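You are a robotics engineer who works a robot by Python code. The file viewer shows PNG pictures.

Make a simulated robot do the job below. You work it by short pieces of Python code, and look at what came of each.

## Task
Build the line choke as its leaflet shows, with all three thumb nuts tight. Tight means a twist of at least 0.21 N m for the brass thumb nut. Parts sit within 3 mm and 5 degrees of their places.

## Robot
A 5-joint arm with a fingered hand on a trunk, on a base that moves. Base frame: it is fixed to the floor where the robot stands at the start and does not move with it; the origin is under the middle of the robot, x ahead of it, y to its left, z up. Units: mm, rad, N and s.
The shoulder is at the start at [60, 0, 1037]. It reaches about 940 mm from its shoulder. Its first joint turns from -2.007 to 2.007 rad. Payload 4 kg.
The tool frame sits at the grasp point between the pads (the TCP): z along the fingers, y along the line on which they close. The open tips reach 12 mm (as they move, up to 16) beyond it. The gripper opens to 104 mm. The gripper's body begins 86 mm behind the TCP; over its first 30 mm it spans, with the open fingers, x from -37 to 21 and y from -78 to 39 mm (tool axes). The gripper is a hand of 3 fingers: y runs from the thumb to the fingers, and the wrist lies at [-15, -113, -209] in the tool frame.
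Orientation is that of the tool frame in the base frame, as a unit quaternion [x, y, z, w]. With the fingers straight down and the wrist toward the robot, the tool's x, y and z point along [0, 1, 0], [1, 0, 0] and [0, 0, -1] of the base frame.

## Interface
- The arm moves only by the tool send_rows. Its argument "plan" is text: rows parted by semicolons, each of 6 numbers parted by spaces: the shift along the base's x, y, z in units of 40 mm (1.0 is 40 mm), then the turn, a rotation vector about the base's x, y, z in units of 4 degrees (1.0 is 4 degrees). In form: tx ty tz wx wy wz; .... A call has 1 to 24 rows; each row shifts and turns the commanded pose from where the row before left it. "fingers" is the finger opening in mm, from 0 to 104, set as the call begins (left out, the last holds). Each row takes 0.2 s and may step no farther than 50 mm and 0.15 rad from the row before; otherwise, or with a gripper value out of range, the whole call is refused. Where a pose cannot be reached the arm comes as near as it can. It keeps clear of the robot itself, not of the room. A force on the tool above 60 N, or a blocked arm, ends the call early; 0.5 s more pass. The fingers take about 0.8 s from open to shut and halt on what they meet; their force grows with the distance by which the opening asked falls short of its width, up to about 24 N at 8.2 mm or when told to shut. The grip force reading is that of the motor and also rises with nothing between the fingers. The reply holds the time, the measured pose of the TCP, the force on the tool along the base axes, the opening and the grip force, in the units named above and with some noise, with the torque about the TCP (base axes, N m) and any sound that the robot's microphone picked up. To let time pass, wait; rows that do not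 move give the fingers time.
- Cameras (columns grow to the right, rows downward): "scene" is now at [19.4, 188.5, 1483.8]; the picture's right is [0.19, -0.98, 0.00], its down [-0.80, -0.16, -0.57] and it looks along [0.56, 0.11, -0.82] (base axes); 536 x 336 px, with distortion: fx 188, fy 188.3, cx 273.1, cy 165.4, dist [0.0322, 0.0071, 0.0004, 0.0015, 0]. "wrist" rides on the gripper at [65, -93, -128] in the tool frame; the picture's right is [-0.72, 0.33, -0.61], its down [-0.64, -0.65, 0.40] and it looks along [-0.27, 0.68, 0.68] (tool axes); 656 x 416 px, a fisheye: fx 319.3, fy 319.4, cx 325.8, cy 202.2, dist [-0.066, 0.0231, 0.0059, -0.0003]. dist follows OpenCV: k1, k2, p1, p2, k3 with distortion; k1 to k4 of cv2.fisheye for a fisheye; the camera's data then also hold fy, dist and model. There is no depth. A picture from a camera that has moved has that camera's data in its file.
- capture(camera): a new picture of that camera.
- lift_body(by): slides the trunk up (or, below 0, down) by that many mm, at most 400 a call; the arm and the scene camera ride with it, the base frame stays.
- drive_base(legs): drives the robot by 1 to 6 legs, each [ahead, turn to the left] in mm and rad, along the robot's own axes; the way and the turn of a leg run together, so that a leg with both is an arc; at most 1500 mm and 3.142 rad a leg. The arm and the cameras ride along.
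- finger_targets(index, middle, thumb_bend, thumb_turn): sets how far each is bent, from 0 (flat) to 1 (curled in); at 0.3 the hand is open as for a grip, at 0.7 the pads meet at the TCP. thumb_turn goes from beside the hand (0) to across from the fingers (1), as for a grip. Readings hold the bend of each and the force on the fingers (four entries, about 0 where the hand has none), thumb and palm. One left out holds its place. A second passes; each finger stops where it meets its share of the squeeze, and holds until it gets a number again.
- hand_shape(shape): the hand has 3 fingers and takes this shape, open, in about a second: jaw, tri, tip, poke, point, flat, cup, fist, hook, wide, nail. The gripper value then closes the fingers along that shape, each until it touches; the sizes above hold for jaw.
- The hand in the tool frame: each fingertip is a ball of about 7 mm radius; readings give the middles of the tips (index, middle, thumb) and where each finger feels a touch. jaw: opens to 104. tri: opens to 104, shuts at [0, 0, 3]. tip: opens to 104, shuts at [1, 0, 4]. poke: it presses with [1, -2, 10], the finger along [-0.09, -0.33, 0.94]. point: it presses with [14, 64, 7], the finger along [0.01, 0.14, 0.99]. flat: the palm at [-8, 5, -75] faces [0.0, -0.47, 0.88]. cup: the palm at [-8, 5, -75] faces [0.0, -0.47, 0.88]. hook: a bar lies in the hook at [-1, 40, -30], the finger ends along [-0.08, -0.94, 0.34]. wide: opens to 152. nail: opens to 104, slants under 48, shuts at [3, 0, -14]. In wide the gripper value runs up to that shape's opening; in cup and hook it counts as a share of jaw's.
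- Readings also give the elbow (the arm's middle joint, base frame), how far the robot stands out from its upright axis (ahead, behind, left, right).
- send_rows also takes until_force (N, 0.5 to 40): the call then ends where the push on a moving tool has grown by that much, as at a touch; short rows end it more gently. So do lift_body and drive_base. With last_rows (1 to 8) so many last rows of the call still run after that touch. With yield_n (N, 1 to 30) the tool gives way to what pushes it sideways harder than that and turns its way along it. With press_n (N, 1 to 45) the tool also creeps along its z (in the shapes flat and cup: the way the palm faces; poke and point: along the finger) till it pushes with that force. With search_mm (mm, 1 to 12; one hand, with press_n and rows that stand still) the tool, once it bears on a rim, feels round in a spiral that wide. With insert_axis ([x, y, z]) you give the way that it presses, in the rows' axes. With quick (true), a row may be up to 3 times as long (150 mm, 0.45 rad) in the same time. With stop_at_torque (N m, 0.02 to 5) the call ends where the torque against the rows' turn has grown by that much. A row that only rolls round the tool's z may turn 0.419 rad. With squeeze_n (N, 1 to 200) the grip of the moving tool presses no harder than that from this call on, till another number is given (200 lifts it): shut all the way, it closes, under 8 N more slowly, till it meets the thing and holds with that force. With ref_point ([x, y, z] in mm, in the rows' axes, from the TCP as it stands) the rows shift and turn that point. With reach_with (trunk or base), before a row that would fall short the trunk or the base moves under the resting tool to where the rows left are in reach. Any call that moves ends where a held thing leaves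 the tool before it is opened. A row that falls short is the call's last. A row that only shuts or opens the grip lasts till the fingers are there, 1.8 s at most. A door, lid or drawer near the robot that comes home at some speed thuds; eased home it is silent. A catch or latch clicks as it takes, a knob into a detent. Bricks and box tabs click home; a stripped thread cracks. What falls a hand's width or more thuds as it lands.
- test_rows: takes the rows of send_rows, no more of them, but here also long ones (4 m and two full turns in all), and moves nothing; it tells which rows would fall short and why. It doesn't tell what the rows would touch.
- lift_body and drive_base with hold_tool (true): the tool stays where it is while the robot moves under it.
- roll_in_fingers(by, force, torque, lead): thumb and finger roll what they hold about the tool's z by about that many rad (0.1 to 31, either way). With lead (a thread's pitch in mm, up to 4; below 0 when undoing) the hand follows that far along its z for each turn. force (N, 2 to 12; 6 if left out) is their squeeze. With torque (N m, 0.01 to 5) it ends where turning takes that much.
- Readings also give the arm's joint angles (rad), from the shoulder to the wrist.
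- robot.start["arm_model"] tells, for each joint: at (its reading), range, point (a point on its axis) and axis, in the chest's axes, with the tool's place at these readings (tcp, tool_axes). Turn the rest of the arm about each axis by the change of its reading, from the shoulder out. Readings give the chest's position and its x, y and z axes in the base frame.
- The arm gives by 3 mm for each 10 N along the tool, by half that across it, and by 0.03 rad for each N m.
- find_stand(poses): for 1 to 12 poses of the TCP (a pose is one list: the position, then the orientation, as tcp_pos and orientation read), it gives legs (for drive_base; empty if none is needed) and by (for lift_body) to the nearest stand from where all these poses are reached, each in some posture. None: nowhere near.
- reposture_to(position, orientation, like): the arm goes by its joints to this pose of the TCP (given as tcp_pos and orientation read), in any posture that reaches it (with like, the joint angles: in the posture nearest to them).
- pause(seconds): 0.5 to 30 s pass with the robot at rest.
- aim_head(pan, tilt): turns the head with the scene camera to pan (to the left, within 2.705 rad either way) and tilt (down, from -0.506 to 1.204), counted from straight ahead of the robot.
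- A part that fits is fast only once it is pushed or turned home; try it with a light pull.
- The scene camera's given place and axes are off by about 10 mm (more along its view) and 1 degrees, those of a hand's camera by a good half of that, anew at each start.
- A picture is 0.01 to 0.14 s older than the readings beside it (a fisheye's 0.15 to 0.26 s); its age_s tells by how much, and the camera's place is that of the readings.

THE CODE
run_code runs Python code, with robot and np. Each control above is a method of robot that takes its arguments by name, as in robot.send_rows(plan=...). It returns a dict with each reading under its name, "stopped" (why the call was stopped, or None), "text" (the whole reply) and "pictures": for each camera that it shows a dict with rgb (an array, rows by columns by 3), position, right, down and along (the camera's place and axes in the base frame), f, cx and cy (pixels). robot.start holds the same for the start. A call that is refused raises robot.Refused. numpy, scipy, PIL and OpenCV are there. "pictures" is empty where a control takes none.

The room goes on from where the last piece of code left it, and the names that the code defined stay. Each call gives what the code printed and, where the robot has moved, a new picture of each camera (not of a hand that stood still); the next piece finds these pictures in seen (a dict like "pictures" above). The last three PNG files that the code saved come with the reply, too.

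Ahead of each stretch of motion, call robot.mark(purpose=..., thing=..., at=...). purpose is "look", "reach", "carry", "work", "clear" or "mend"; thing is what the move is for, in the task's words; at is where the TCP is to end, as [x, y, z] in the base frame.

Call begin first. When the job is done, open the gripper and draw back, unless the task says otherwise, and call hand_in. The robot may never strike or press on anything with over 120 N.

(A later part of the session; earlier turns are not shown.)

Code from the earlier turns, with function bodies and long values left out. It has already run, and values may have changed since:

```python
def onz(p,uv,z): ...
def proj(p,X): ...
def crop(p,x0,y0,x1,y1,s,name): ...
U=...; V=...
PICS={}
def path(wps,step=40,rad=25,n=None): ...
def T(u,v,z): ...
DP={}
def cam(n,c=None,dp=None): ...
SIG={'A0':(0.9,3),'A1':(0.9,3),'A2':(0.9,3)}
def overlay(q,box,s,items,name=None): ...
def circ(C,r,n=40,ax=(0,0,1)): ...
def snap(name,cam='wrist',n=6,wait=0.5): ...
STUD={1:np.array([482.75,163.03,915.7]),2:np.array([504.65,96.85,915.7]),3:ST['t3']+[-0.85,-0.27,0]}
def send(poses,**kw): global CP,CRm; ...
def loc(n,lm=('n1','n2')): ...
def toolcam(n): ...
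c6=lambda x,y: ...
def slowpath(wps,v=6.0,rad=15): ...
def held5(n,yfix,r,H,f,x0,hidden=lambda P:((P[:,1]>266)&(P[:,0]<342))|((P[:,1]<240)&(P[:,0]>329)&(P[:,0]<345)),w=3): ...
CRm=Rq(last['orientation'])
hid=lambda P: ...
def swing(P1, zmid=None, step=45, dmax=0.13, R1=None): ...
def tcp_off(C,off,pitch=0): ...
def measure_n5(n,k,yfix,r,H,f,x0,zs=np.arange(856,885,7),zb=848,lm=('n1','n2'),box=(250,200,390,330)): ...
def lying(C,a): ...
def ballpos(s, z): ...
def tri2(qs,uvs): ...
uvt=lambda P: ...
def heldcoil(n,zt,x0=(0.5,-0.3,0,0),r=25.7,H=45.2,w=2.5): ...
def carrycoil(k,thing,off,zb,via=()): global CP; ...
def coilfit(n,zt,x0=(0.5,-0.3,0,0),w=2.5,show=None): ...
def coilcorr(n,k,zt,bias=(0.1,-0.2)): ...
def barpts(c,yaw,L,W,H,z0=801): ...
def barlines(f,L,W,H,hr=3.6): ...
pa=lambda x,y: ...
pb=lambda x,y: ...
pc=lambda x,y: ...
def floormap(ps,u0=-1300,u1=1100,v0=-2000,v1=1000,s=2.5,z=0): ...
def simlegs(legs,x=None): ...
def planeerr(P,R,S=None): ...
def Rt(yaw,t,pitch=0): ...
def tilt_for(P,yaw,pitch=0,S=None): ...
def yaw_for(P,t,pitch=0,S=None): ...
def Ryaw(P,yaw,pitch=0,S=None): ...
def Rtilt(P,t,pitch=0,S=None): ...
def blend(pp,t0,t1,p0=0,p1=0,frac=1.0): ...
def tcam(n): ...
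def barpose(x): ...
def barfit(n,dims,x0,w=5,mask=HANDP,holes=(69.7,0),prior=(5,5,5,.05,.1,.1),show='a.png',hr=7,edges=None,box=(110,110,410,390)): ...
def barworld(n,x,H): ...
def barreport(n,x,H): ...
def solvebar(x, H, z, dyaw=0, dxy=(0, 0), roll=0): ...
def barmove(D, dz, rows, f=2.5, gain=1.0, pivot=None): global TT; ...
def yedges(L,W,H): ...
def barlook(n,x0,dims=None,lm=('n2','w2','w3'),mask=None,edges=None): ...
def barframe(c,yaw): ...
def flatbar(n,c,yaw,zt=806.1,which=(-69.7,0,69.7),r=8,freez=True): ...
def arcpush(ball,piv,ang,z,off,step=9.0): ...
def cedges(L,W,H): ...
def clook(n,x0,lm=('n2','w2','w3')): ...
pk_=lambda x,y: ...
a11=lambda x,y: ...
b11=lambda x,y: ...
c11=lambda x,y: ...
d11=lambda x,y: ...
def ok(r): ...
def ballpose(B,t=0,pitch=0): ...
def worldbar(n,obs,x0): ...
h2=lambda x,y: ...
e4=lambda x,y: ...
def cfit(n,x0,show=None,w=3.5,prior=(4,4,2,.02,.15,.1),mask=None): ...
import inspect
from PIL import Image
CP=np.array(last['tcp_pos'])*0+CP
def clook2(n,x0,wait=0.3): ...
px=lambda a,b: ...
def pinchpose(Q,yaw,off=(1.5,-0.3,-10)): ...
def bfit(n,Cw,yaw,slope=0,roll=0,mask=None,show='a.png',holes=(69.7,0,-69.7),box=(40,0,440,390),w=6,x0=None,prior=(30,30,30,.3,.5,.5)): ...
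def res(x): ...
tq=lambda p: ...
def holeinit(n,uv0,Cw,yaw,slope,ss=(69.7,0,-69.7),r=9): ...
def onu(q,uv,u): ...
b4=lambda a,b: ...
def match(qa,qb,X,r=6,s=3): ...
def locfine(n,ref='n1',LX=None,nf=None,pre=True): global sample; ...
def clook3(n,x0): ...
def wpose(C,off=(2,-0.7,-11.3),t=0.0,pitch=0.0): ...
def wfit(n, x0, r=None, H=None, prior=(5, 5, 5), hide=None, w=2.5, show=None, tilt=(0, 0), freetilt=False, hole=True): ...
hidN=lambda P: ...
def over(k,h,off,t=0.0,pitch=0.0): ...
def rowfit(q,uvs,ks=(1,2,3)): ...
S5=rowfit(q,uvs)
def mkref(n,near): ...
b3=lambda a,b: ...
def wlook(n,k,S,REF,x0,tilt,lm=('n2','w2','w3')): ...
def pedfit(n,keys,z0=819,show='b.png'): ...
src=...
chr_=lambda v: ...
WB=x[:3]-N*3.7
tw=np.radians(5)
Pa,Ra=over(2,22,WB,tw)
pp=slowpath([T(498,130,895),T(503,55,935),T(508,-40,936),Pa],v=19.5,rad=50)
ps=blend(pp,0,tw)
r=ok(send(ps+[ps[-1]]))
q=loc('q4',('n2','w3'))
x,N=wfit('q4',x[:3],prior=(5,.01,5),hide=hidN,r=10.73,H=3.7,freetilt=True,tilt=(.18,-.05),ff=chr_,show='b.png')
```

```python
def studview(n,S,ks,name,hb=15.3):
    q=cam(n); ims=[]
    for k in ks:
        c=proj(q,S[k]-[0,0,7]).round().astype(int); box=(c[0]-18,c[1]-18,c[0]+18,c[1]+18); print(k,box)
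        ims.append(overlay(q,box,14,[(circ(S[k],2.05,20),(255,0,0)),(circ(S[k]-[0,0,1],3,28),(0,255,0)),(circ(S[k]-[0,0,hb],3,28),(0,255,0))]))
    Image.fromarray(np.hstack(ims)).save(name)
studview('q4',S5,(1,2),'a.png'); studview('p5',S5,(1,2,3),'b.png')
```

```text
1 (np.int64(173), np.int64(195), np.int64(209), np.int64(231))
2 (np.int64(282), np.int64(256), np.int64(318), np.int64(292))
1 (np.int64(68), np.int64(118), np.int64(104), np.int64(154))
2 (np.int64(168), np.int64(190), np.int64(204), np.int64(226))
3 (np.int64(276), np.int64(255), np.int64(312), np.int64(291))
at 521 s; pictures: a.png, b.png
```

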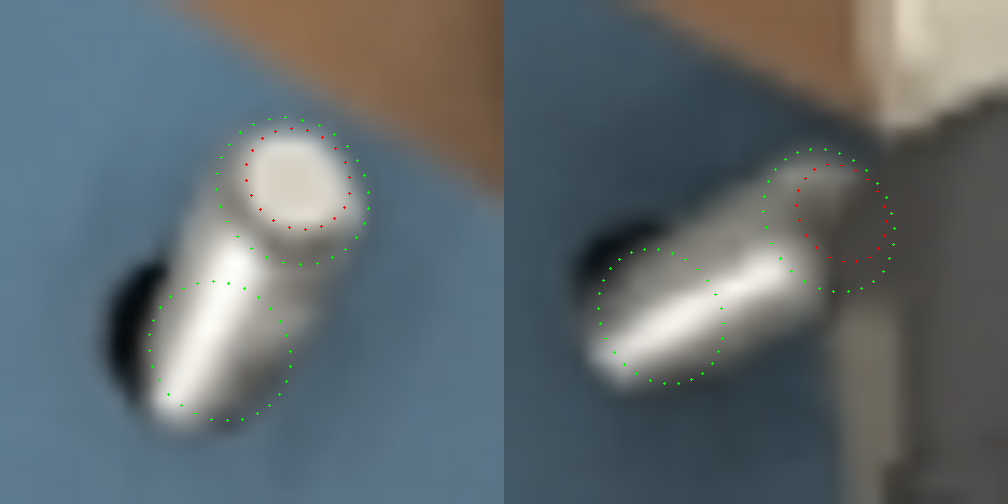

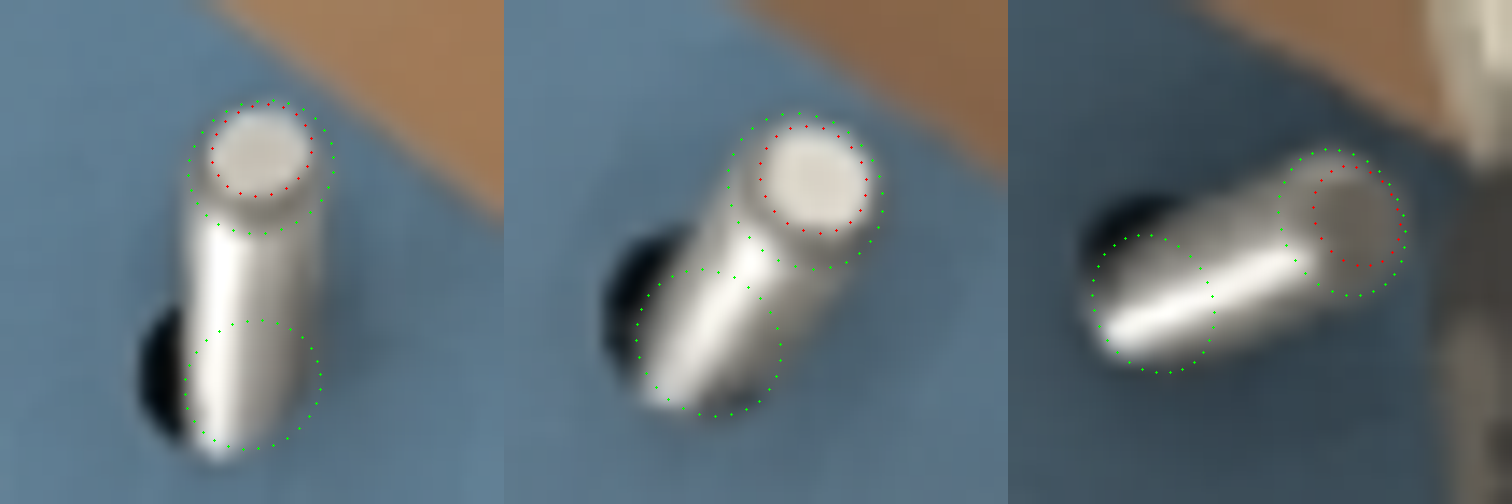

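```python
S4={k:S5[k]-U*0.2 for k in S5}; q=cam('q4')
c5=lambda a,b:np.array([150+(a+.5)/5-.5,140+(b+.5)/5-.5])
near=[S4[1],S4[1]-[0,0,15],onz(q,c5(65,207),902),onz(q,c5(390,258),815.4),onz(q,c5(232,682),874),onz(q,c5(362,762),874),onz(q,c5(115,820),822),onz(q,[140,219],902),onz(q,[110,306],807),onz(q,[323,398],807),onz(q,[341,366],826)]
REF4=mkref('q4',near)
Wb=q['P']+q['R']@(x[:3]-N*3.7); Wm=q['P']+q['R']@(x[:3]-N*1.85); d=S4[2]-(Wb*.7+Wm*.3); print(uvt(d)); h=Wb[2]-S4[2][2]-2.6
P0=CP.copy()
ps=[(P0+d*[a,a,0]+[0,0,-z*h],None) for a,z in ((.5,.15),(1,.45),(1,.77),(1,.96),(1,1))]; ps=[(p,Rtilt(p,tw)) for p,_ in ps]
r=ok(send(ps)); print(r.get('touch'))
src=inspect.getsource(wlook).replace("tilt=tilt)","tilt=tilt,ff=chr_)"); exec(src)
x,d=wlook('q5',2,S4,REF4,x,x[5:7],lm=('n2','w3'))
```

```text
[  0.9  -1.1 -23.9]
t 522.0 stop None tcp [507.7, 95.0, 910.9] z [-0.014  0.082 -0.996] F [-1.0, -0.2, -0.7] T [0.02, 0.02, 0.02] w 14.3 gf 3.7 [5.9, 0.1, 0.1, 0.0, 4.8, 0.0]
    ['touch: [[2.1, 9.0, -11.2], -, [1.7, -10.5, -7.2]]', "joints allow a turn about the tool's z of: [0.0, 0.0]"]
[[2.1, 9.0, -11.2], None, [1.7, -10.5, -7.2]]
q5 78 dp [-1.291  0.27   1.195  0.027  0.278 -0.99 ] rms 0.31466680816934356
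q5 good 9 84 shift [ 0.1 -0.1  0.1] rms near 0.35 far 0.15
q5 washer [  2.3   -1.   -10.01  10.73   3.7 ] tilt [13.1 -7.9] res 0.11 64
to go bottom [-0.4  0.8 -2. ] mid [-0.2  0.4 -3.8] P-CP [-0.3  1.3  0.9]
at 522 s; pictures: scene, wrist, a.png
```

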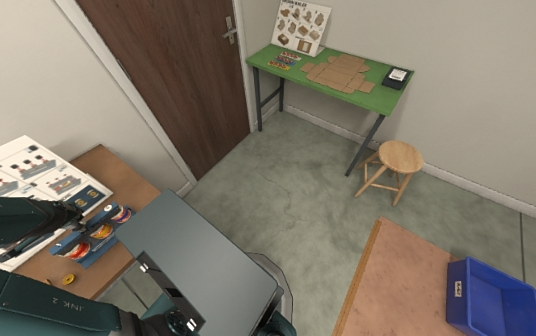

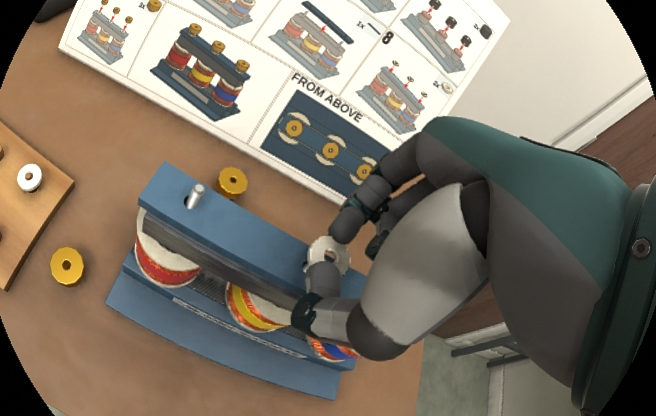

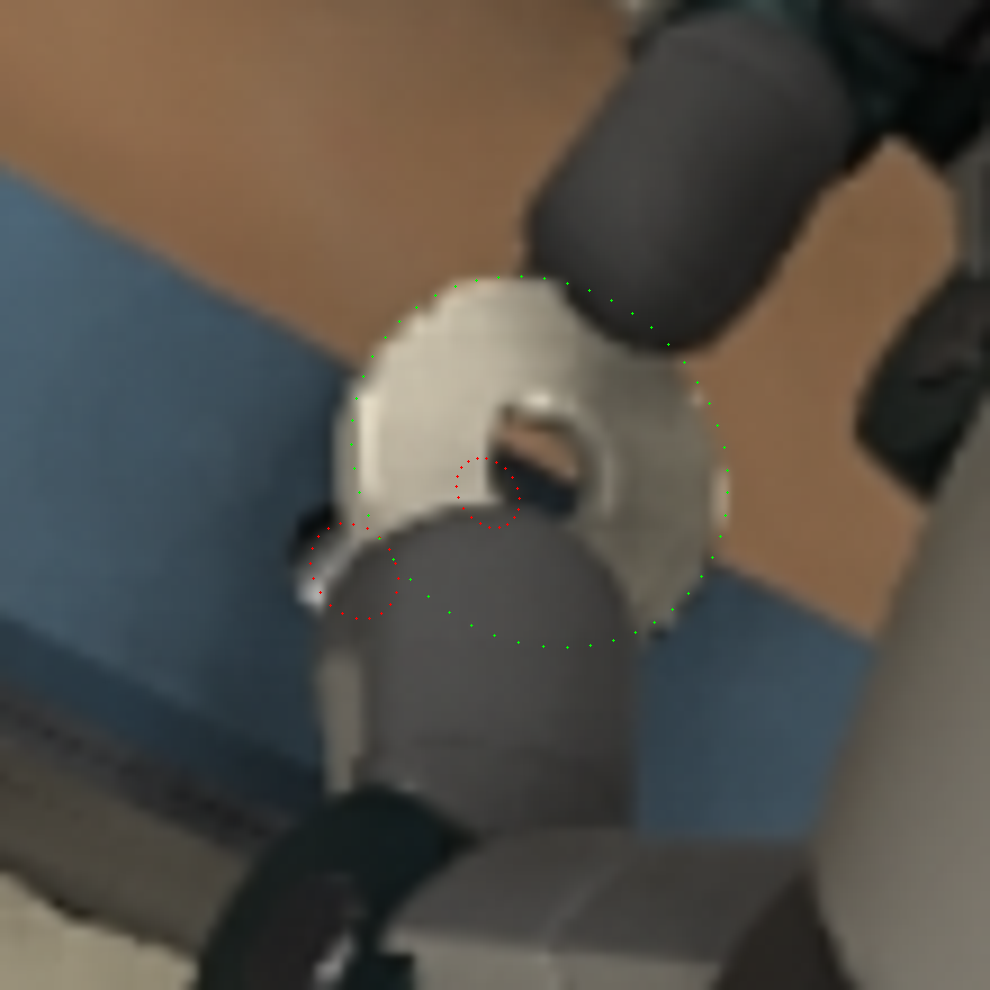

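```python
P0=CP+d*[1,1,0]
r=send([(P0+[0,0,-z],CRm) for z in (0.3,1.8,3.6,5.5,7)]); print(r.get('touch'),r['fingertips'])
snap('q6',n=3,wait=0); crop(PICS['q6'],270,205,380,315,9,'a.png')
```

```text
t 523.5 stop None tcp [506.3, 94.9, 905.2] z [-0.014  0.082 -0.996] F [0.8, 0.7, 0.8] T [0.0, 0.01, -0.01] w 13.2 gf 1.8 [4.4, 0.0, 0.0, 0.0, 0.0, 0.0]
    ['touch: [[2.8, 9.1, -11.1], -, -]', "joints allow a turn about the tool's z of: [0.0, 0.0]"]
[[2.8, 9.1, -11.1], None, None] [[2.6, 12.9, -13.5], [-8.6, -3.1, -55.5], [3.0, -16.4, -15.0]]
at 523 s; pictures: scene, wrist, a.png
```

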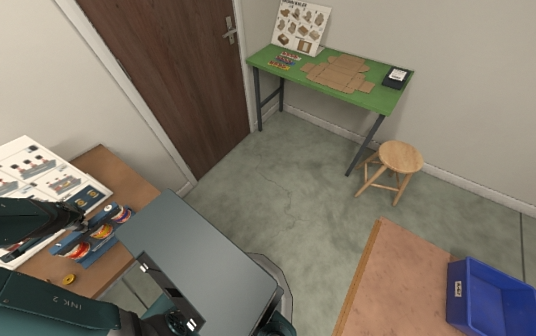

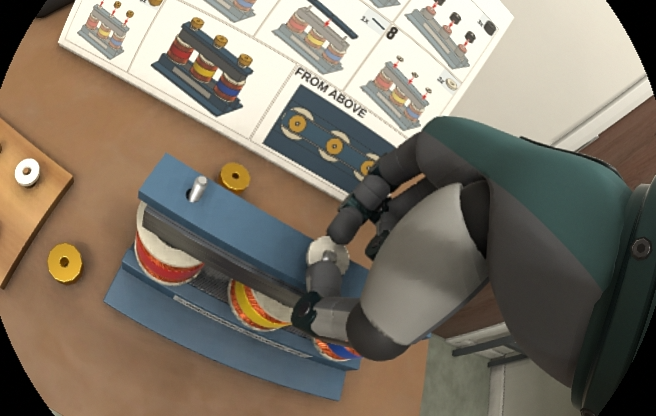

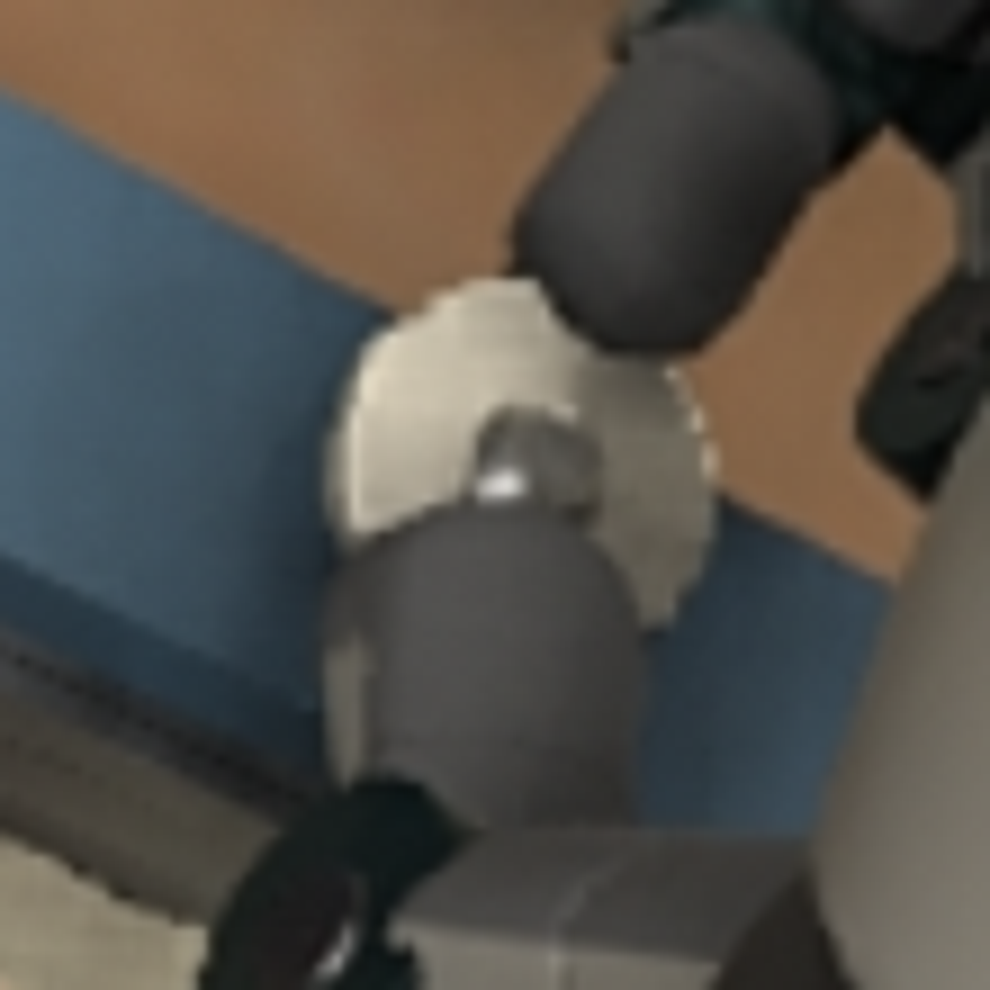

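```python
P0=CP.copy()
r=send([(P0+[0,0,-z],CRm) for z in (2.5,5.5,7)]); print(r.get('touch'))
robot.mark(purpose='clear',thing='white washer',at=(CP+[0,0,25]).round().tolist())
P0=CP.copy()
r=send([(P0+[0,0,z],CRm) for z in (0,0,0,4,13,22)],fingers=31)
snap('q7',n=3,wait=0); crop(PICS['q7'],250,205,380,335,8,'a.png')
```

```text
t 524.5 stop stopped in row 3: the held thing left the tool; the commanded pose is now the measured one tcp [507.0, 94.5, 899.5] z [-0.016  0.084 -0.996] F [0.2, 0.2, 0.3] T [0.0, 0.02, -0.01] w 14.1 gf 0.1 [0.1, 0.0, 0.0, 0.0, 0.0, 0.0]
    ["joints allow a turn about the tool's z of: [0.0, 0.0]", 'stopped in row 3: the held thing left the tool; the commanded pose is now the measured one']
None
t 526.6 stop None tcp [506.8, 95.1, 923.6] z [-0.014  0.082 -0.996] F [-0.4, 0.0, 0.5] T [-0.02, 0.01, -0.02] w 30.7 gf 0.1 [0.0, 0.0, 0.1, 0.0, 0.0, 0.1]
    ["joints allow a turn about the tool's z of: [0.0, 0.0]"]
at 527 s; pictures: scene, wrist, a.png
```

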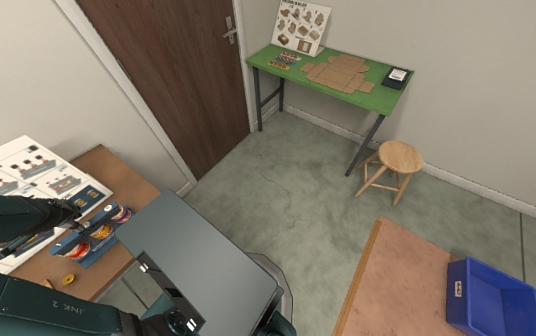

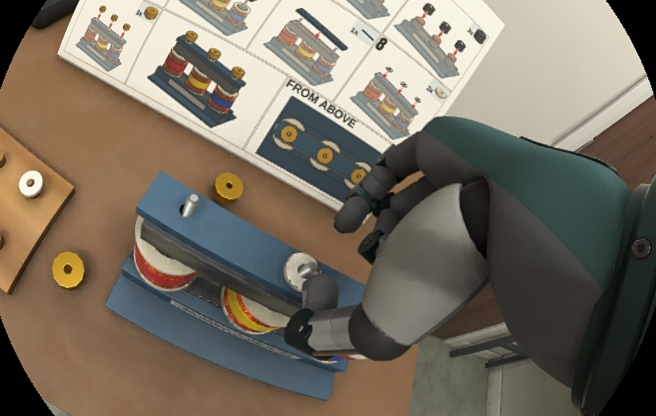

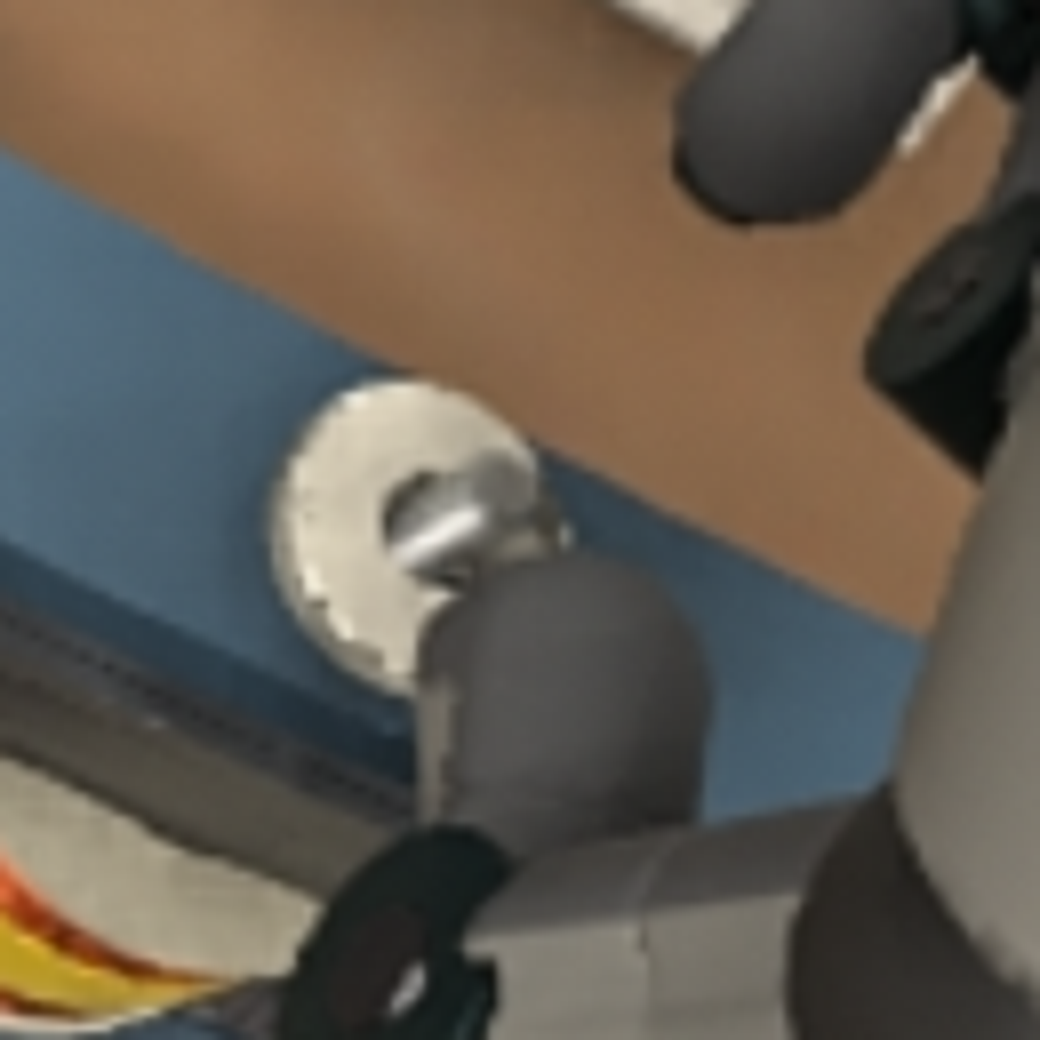

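```python
OFFW=np.array([2.3,-0.9,-10.5])
Pw,Rw=wpose(T(495.2,131.0,822.2),off=OFFW); print(uvt(Pw))
robot.mark(purpose='reach',thing='white washer',at=Pw.round().tolist())
pp=path([T(506,-45,930),T(499,70,928),Pw+[0,0,45],Pw+[0,0,8]],step=34,rad=35); print([uvt(p).tolist() for p in pp])
ps=blend(pp,tw,0); r=ok(send(ps+[ps[-1]]))
snap('r0',wait=0); DP['r0']=np.zeros(6); q=cam('r0'); print(uvt(q['P']))
x,N=wfit('r0',q['R'].T@(T(495.2,131,822.2)-q['P']),prior=(5,5,5),hide=lambda P:(P[:,1]>274)&(P[:,0]<340),show='a.png',r=10.73,H=3.7); print('world',uvt(q['P']+q['R']@x[:3]))
zp=pedfit('r0',('r1','r2','r3','w1','w2'))
```

```text
[496.9 129.2 811.7]
[[508.1, -58.7, 925.9], [505.0, -27.5, 929.4], [503.0, 4.0, 929.1], [501.1, 35.5, 928.6], [499.4, 66.1, 921.7], [498.2, 90.9, 902.6], [497.5, 111.1, 878.3], [497.0, 126.8, 851.0], [496.9, 129.2, 830.2], [496.9, 129.2, 819.7]]
t 528.9 stop None tcp [427.7, 281.2, 820.5] z [-0.001 -0.002 -1.   ] F [0.0, 1.0, -0.5] T [0.0, 0.02, 0.03] w 30.7 gf 0.0 [0.0, 0.1, 0.1, 0.1, 0.0, 0.0]
    ["joints allow a turn about the tool's z of: [0.0, 0.0]"]
[495.6 129.6 820.2]
r0 washer [ 2.62  1.52  1.87 10.73  3.7 ] tilt [0. 0.] res 0.09 93
world [496.1 132.6 818.3]
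pedestal top z 816.92 offsets [[-0.7, 0.1], [-0.2, 1.4], [0.8, 0.3], [-0.3, -0.9], [1.8, -1.3]]
at 529 s; pictures: scene, wrist, a.png, b.png
```

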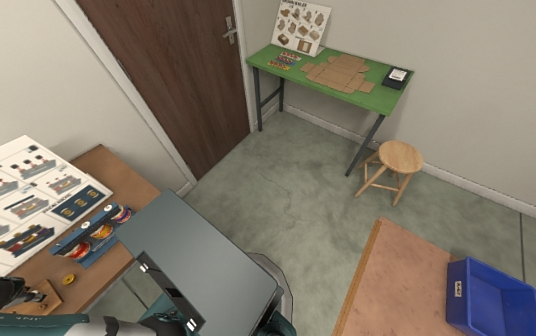

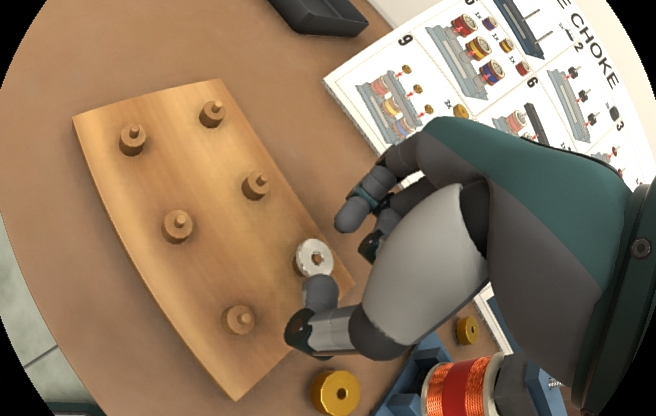

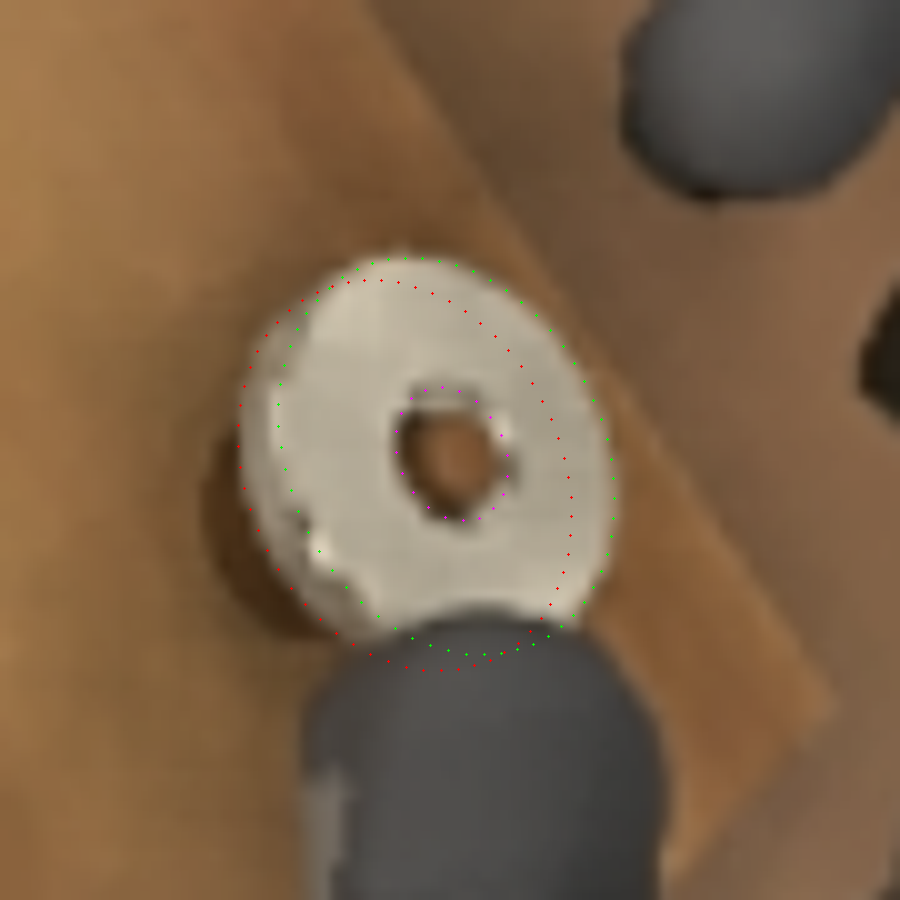

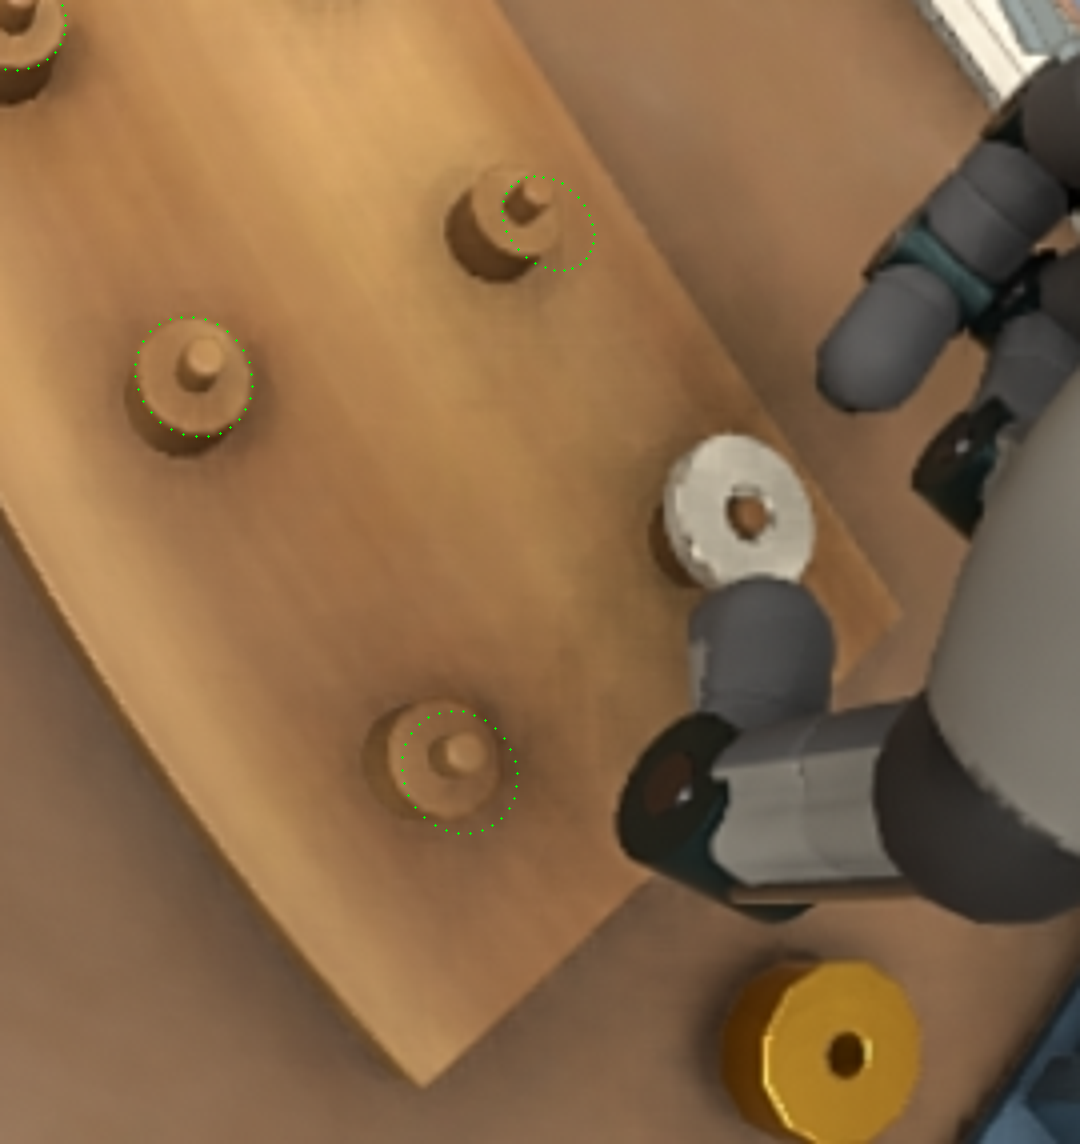

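```python
d=q['R']@(np.array([x[0],x[1],0])-OFFW*[1,1,0]); d[2]=-8.0; P0=CP.copy()
r=ok(send([(P0+d*np.array([a,a,b]),CRm) for a,b in ((.7,.4),(1,.85),(1,1),(1,1),(1,1))]))
snap('r1',wait=0); DP['r1']=np.zeros(6); q=cam('r1')
x,N=wfit('r1',OFFW,prior=(5,5,5),hide=lambda P:(P[:,1]>274)&(P[:,0]<340),show='a.png',r=10.73,H=3.7); print('world',uvt(q['P']+q['R']@x[:3]))
zp=pedfit('r1',('r1','r2','r3','w1','w2'),show='b.png')
```

```text
t 529.9 stop None tcp [429.6, 284.2, 812.3] z [-0.002  0.001 -1.   ] F [0.2, 0.6, 0.2] T [0.0, -0.01, -0.01] w 30.7 gf 0.0 [0.1, 0.1, 0.0, 0.1, 0.0, 0.0]
    ['mean force: [0.36, 0.24, 0.05]', "joints allow a turn about the tool's z of: [0.0, 0.0]"]
r1 washer [ 1.91 -1.73 -9.89 10.73  3.7 ] tilt [-0.  0.] res 0.11 97
world [496.5 131.7 822.1]
pedestal top z 818.62 offsets [[1.4, 1.8], [1.4, 1.6], [1.2, 1.8], [1.4, 1.8], [1.2, 2.0]]
at 530 s; pictures: scene, wrist, a.png, b.png
```

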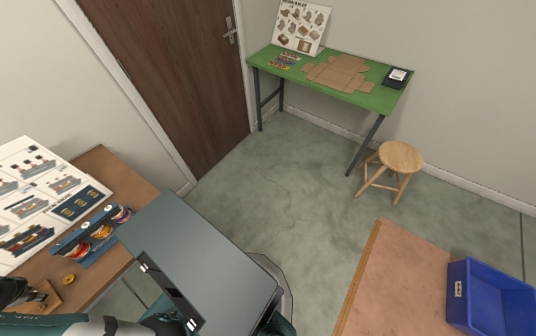

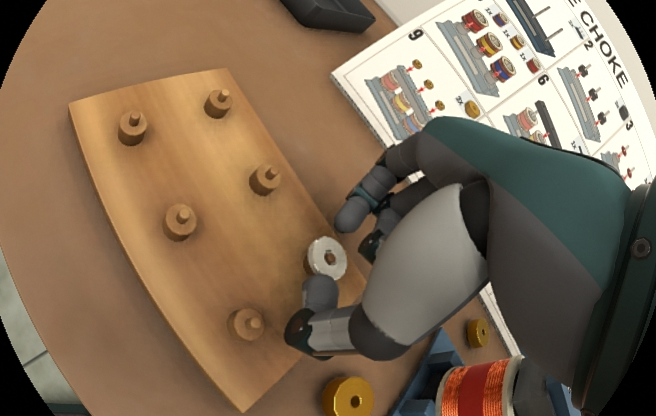

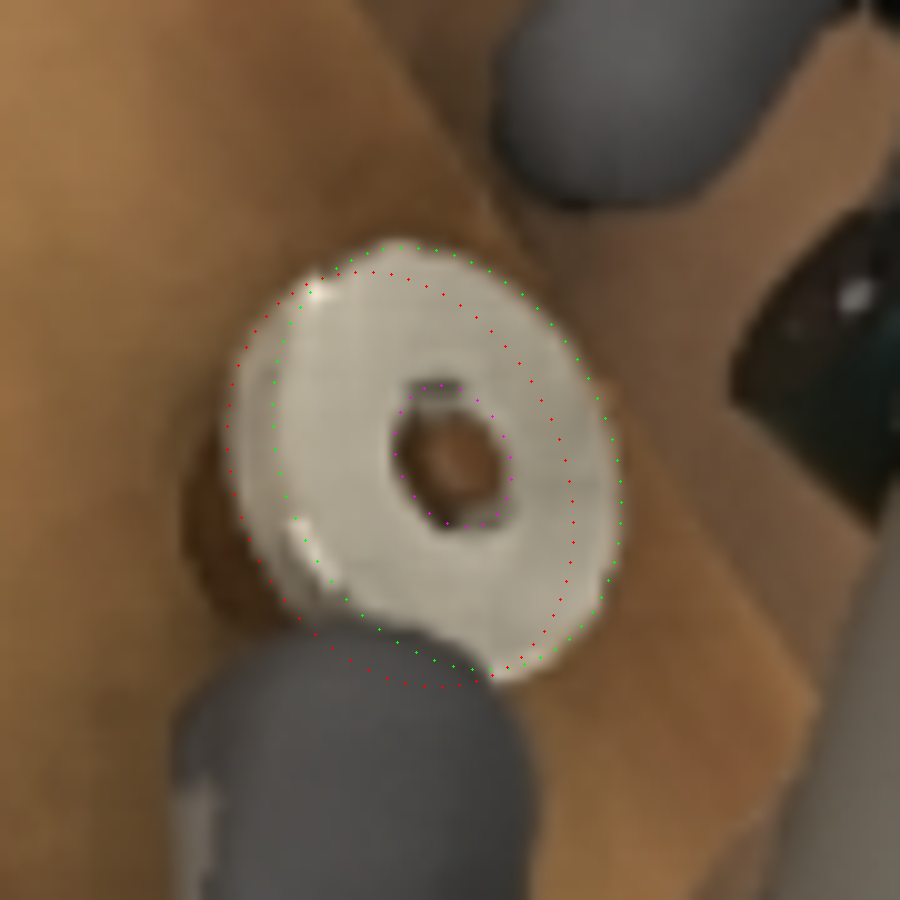

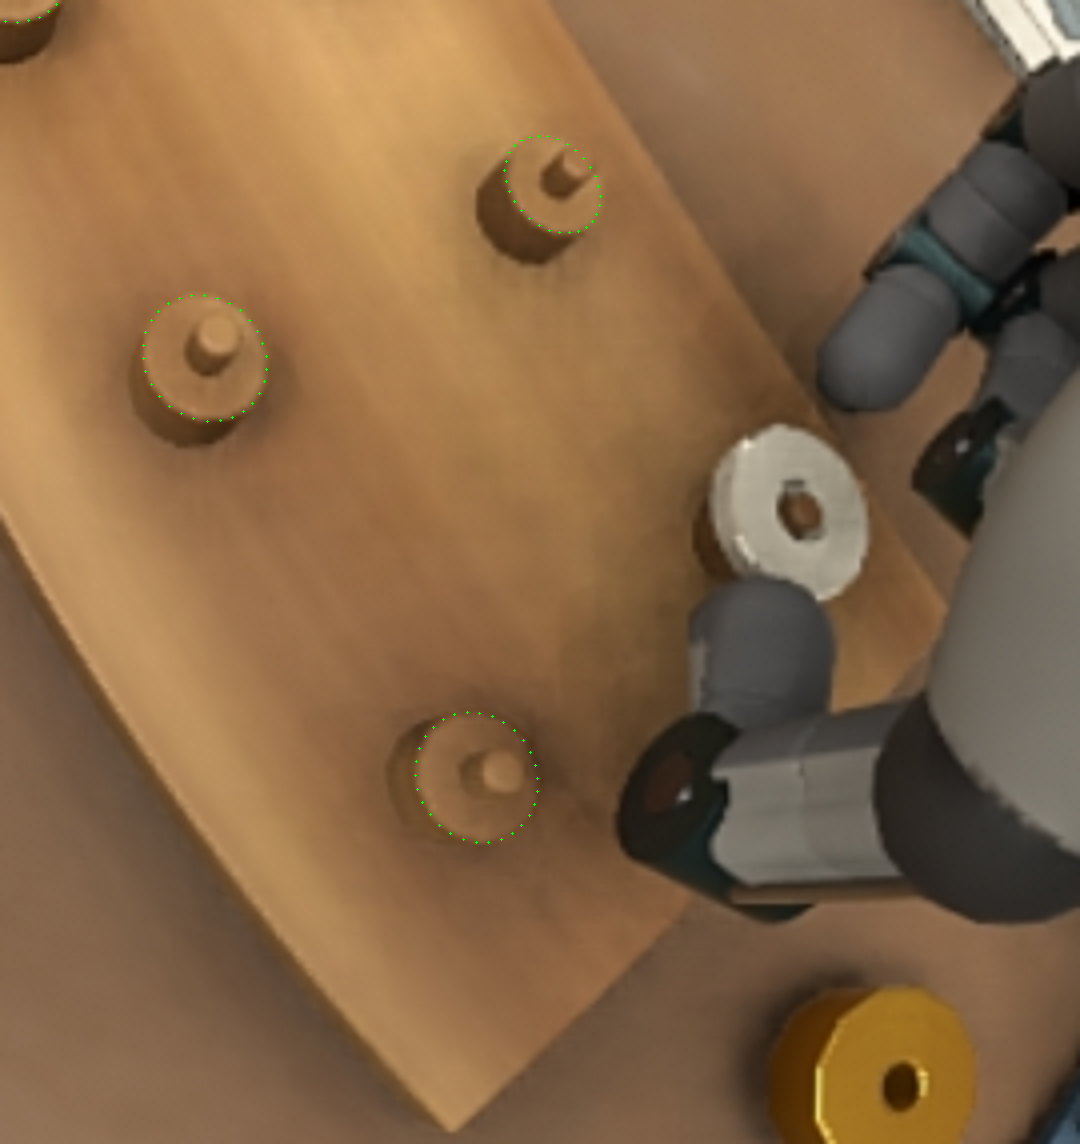

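```python
Pc=CP+CRm@np.array([-0.2,-0.7,0.4])
r=ok(send([(Pc,CRm)]*7,fingers=13,squeeze_n=7)); print(r.get('touch'),r['fingertips'])
assert r['finger forces'][0]>3 and r['finger forces'][4]>3
robot.mark(purpose='carry',thing='white washer',at=(STUD[1]+[0,0,-4]).round().tolist())
P0=CP.copy()
r=ok(send([(P0+[0,0,z],CRm) for z in (2,6,12,19,25)])); print(r.get('touch'),r['fingertips'])
snap('r2',n=4,wait=0); DP['r2']=np.zeros(6)
x,N=wfit('r2',np.array([2.3,-1.0,-10.2]),prior=(5,.01,5),hide=hidN,show='a.png',r=10.73,H=3.7,freetilt=True,ff=chr_,tilt=(.1,0))
```

```text
t 532.3 stop None tcp [429.2, 282.9, 811.8] z [ 0.001  0.002 -1.   ] F [0.2, 0.0, 2.7] T [-0.01, 0.01, 0.02] w 15.4 gf 6.3 [7.8, 0.0, 0.0, 0.0, 8.1, 0.0]
    ['mean force: [-0.3, -0.21, 2.59]', 'touch: [[0.0, 9.9, -8.5], -, [2.3, -11.0, -8.3]]', "joints allow a turn about the tool's z of: [0.0, 0.0]"]
[[0.0, 9.9, -8.5], None, [2.3, -11.0, -8.3]] [[3.0, 15.4, -12.6], [-7.6, -3.0, -57.4], [3.2, -16.7, -15.3]]
t 533.8 stop None tcp [431.4, 282.3, 836.5] z [ 0.001  0.002 -1.   ] F [-0.5, 0.6, -0.1] T [0.02, -0.02, 0.01] w 15.2 gf 6.6 [6.8, 0.0, 0.0, 0.0, 6.6, 0.2]
    ['touch: [[-0.5, 9.2, -8.0], -, [0.8, -10.8, -7.9]]', "joints allow a turn about the tool's z of: [0.0, 0.0]"]
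[[-0.5, 9.2, -8.0], None, [0.8, -10.8, -7.9]] [[3.0, 15.4, -12.6], [-7.6, -3.0, -57.4], [3.2, -16.7, -15.3]]
r2 washer [ 2.55 -1.   -9.69 10.73  3.7 ] tilt [3.1 2.8] res 0.08 66
at 534 s; pictures: scene, wrist, a.png
```

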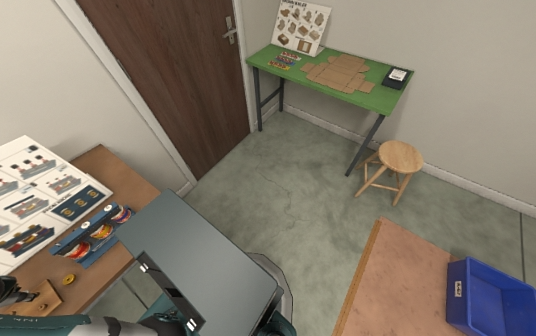

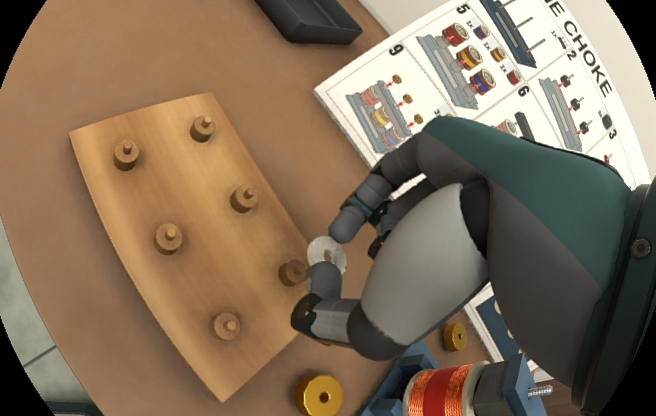

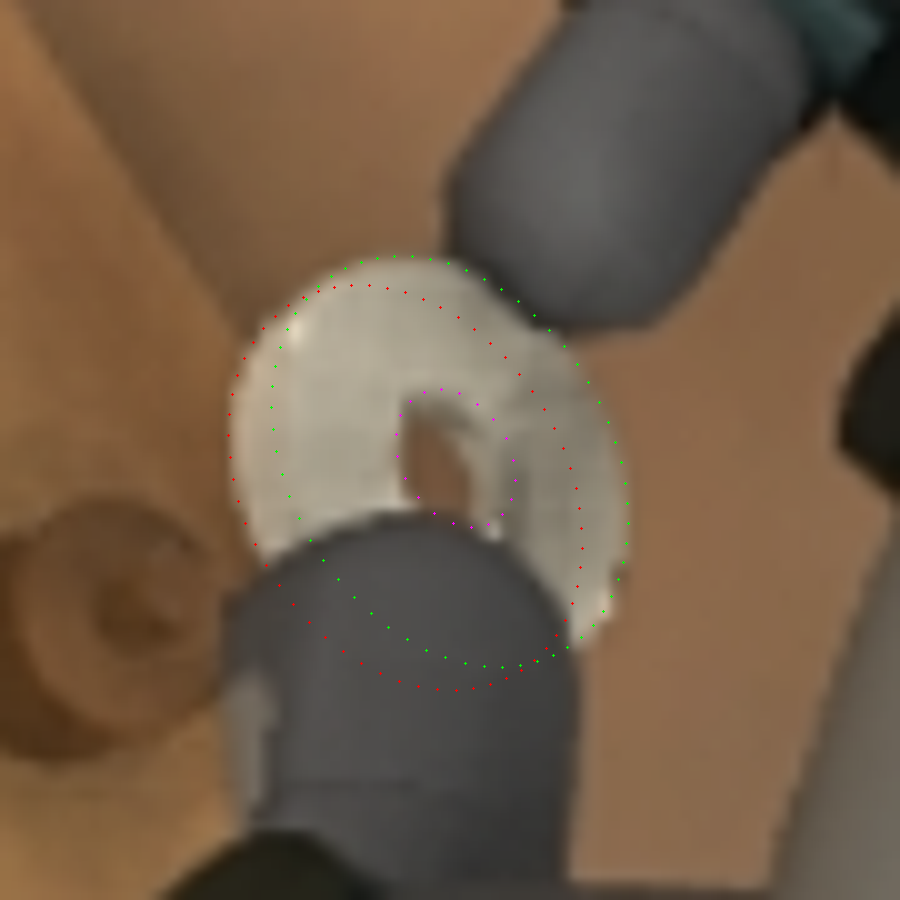

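```python
WB=x[:3]-N*3.7
S4=S5
Pa,Ra=over(1,23,WB); Pa=Pa+(S5[1]-STUD[1])*[1,1,0]-V*1.0; print(uvt(Pa))
pp=slowpath([T(499,100,900),T(505,50,934),Pa],v=18,rad=40); print(len(pp),[uvt(p).tolist() for p in pp[::2]])
ps=[(p,Rtilt(p,0)) for p in pp]; r=ok(send(ps+[ps[-1]]*2)); print(r.get('touch'),r['fingertips'])
SIG['r3']=(1.5,4.0); q=loc('r3',('n2',)); print(uvt(q['P']))
x,N=wfit('r3',x[:3],prior=(5,.01,5),hide=hidN,r=10.73,H=3.7,freetilt=True,tilt=(.1,0),ff=chr_,show='b.png')
studview('r3',S5,(1,),'a.png')
```

```text
[511.5  -4.5 934. ]
13 [[498.5, 127.9, 840.5], [498.7, 116.0, 866.0], [499.6, 98.8, 894.6], [502.1, 74.5, 917.3], [505.7, 44.4, 931.2], [509.6, 11.4, 934.0], [511.5, -4.5, 934.0]]
t 536.9 stop None tcp [486.0, 161.4, 935.8] z [ 0.001  0.002 -1.   ] F [-0.2, -0.2, -0.2] T [0.0, -0.05, 0.03] w 15.8 gf 3.2 [3.2, 0.1, 0.1, 0.0, 3.3, 0.0]
    ['mean force: [0.16, -0.31, 0.0]', 'touch: [[-0.2, 8.1, -7.9], -, [1.4, -12.6, -8.5]]', "joints allow a turn about the tool's z of: [0.0, 0.0]"]
[[-0.2, 8.1, -7.9], None, [1.4, -12.6, -8.5]] [[3.0, 14.4, -13.2], [-8.2, -3.3, -53.6], [2.2, -17.6, -15.4]]
r3 76 dp [-0.468  0.537  0.549 -0.606  0.088  2.425] rms 0.07822960681335539
[511.8  -3.5 936.3]
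r3 washer [ 2.48 -1.   -8.53 10.73  3.7 ] tilt [3.4 0.2] res 0.08 54
1 (np.int64(272), np.int64(256), np.int64(308), np.int64(292))
at 537 s; pictures: scene, wrist, b.png, a.png
```

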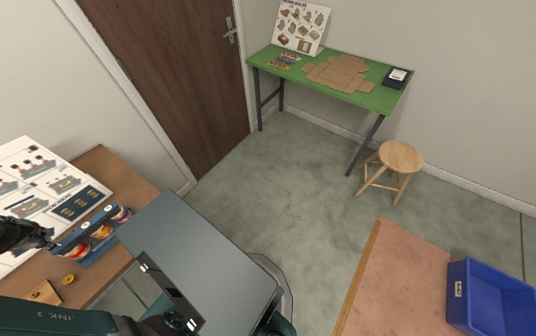

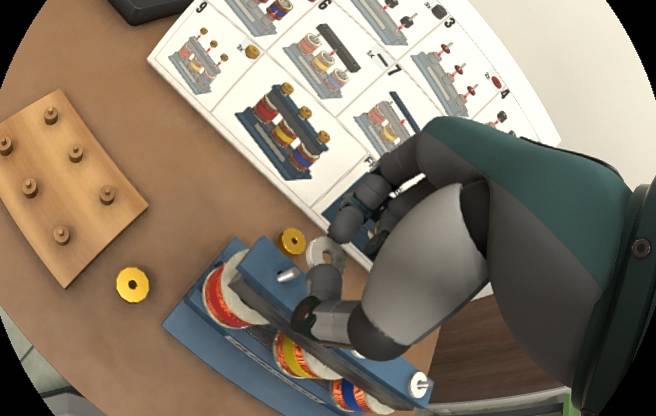

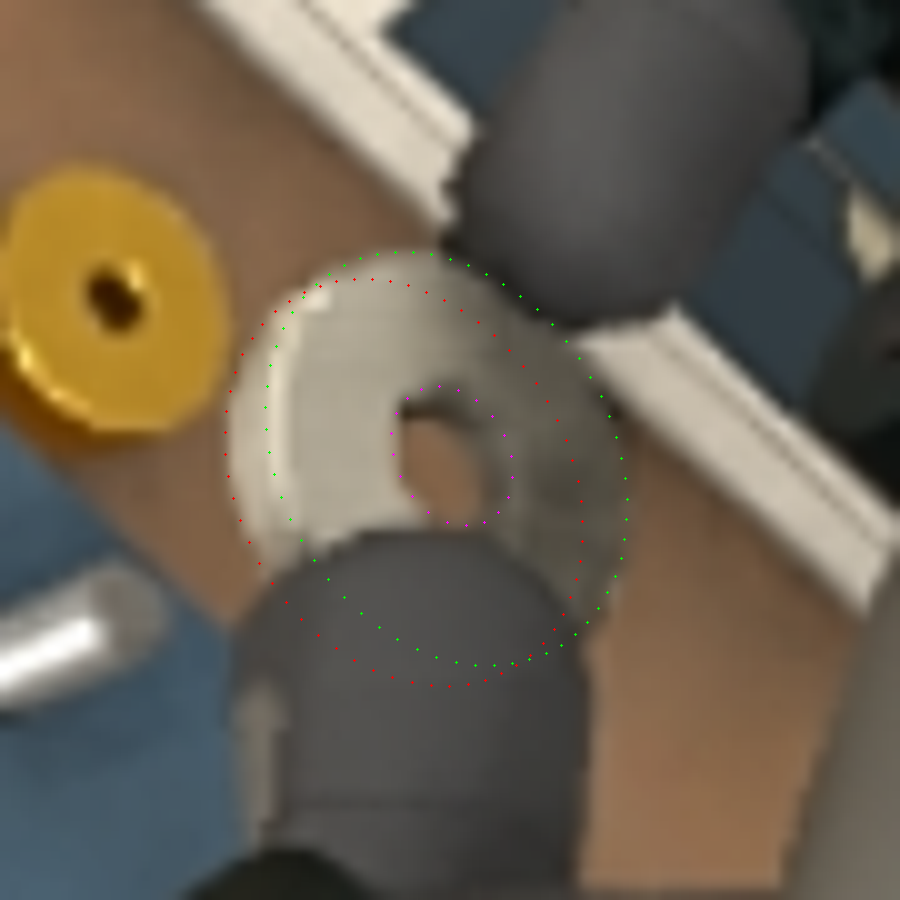

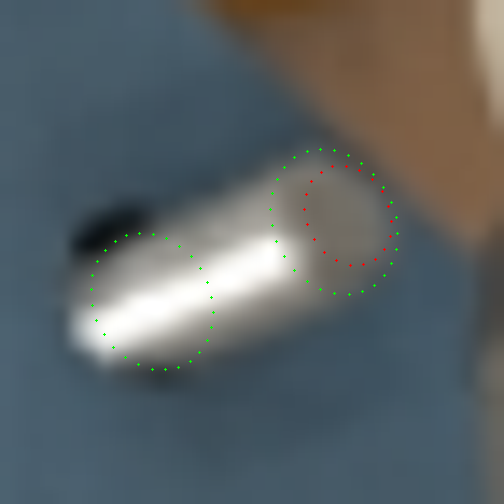

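```python
q=cam('r3'); S1=onz(q,[272+337/14-.5,256+220/14-.5],916.5); print(uvt(S1)); S3={1:S1}
x,N=wfit('r3',np.array([3,-2.1,-9.8]),prior=(5,.01,5),hide=hidN,r=10.73,H=3.7,freetilt=True,tilt=(.05,0),ff=chr_)
near=[onz(q,[264,235],902),onz(q,[237,262],902),onz(q,[162,325],807),onz(q,[235,237],807),onz(q,[292,241],815.4),onz(q,[133,285],815.4),onz(q,[424,385],912),onz(q,[148,206],810),onz(q,[66,288],810)]
REF3=mkref('r3',near)
Wb=q['P']+q['R']@(x[:3]-N*3.7); d=S1-Wb; print(uvt(d)); h=Wb[2]-S1[2]-3.0
P0=CP.copy()
ps=[(P0+d*[a,a,0]+[0,0,-z*h],CRm) for a,z in ((.5,.15),(1,.45),(1,.77),(1,.96),(1,1),(1,1))]
r=ok(send(ps)); print(r.get('touch'),r['fingertips'])
x,d=wlook('r4',1,S3,REF3,x,x[5:7],lm=('n2',))
```

```text
[509.8  -1.1 916.5]
r3 washer [ 3.01 -2.1  -9.86 10.73  3.7 ] tilt [2.  0.1] res 0.07 52
[  0.4  -0.2 -26. ]
t 538.2 stop None tcp [486.8, 159.9, 914.1] z [ 0.001  0.002 -1.   ] F [-0.6, 0.1, -0.4] T [-0.01, 0.04, -0.01] w 15.8 gf 3.4 [3.3, 0.1, 0.0, 0.0, 3.4, 0.0]
    ['touch: [[0.3, 8.3, -7.9], -, [1.9, -12.0, -8.3]]', "joints allow a turn about the tool's z of: [0.0, 0.0]"]
[[0.3, 8.3, -7.9], None, [1.9, -12.0, -8.3]] [[3.0, 14.4, -13.2], [-8.2, -3.3, -53.6], [2.2, -17.6, -15.4]]
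r4 73 dp [-0.438  0.596  0.554 -0.202 -0.081 -0.436] rms 0.08852769137152781
r4 good 8 75 shift [-0.   0.  -0.1] rms near 0.51 far 0.16
r4 washer [ 2.91 -2.1  -9.29 10.73  3.7 ] tilt [-3.9  0.6] res 0.16 57
to go bottom [ 0.  -0.2 -2.8] mid [-0.  -0.  -4.6] P-CP [0.3 0.9 2.6]
at 538 s; pictures: scene, wrist, a.png
```

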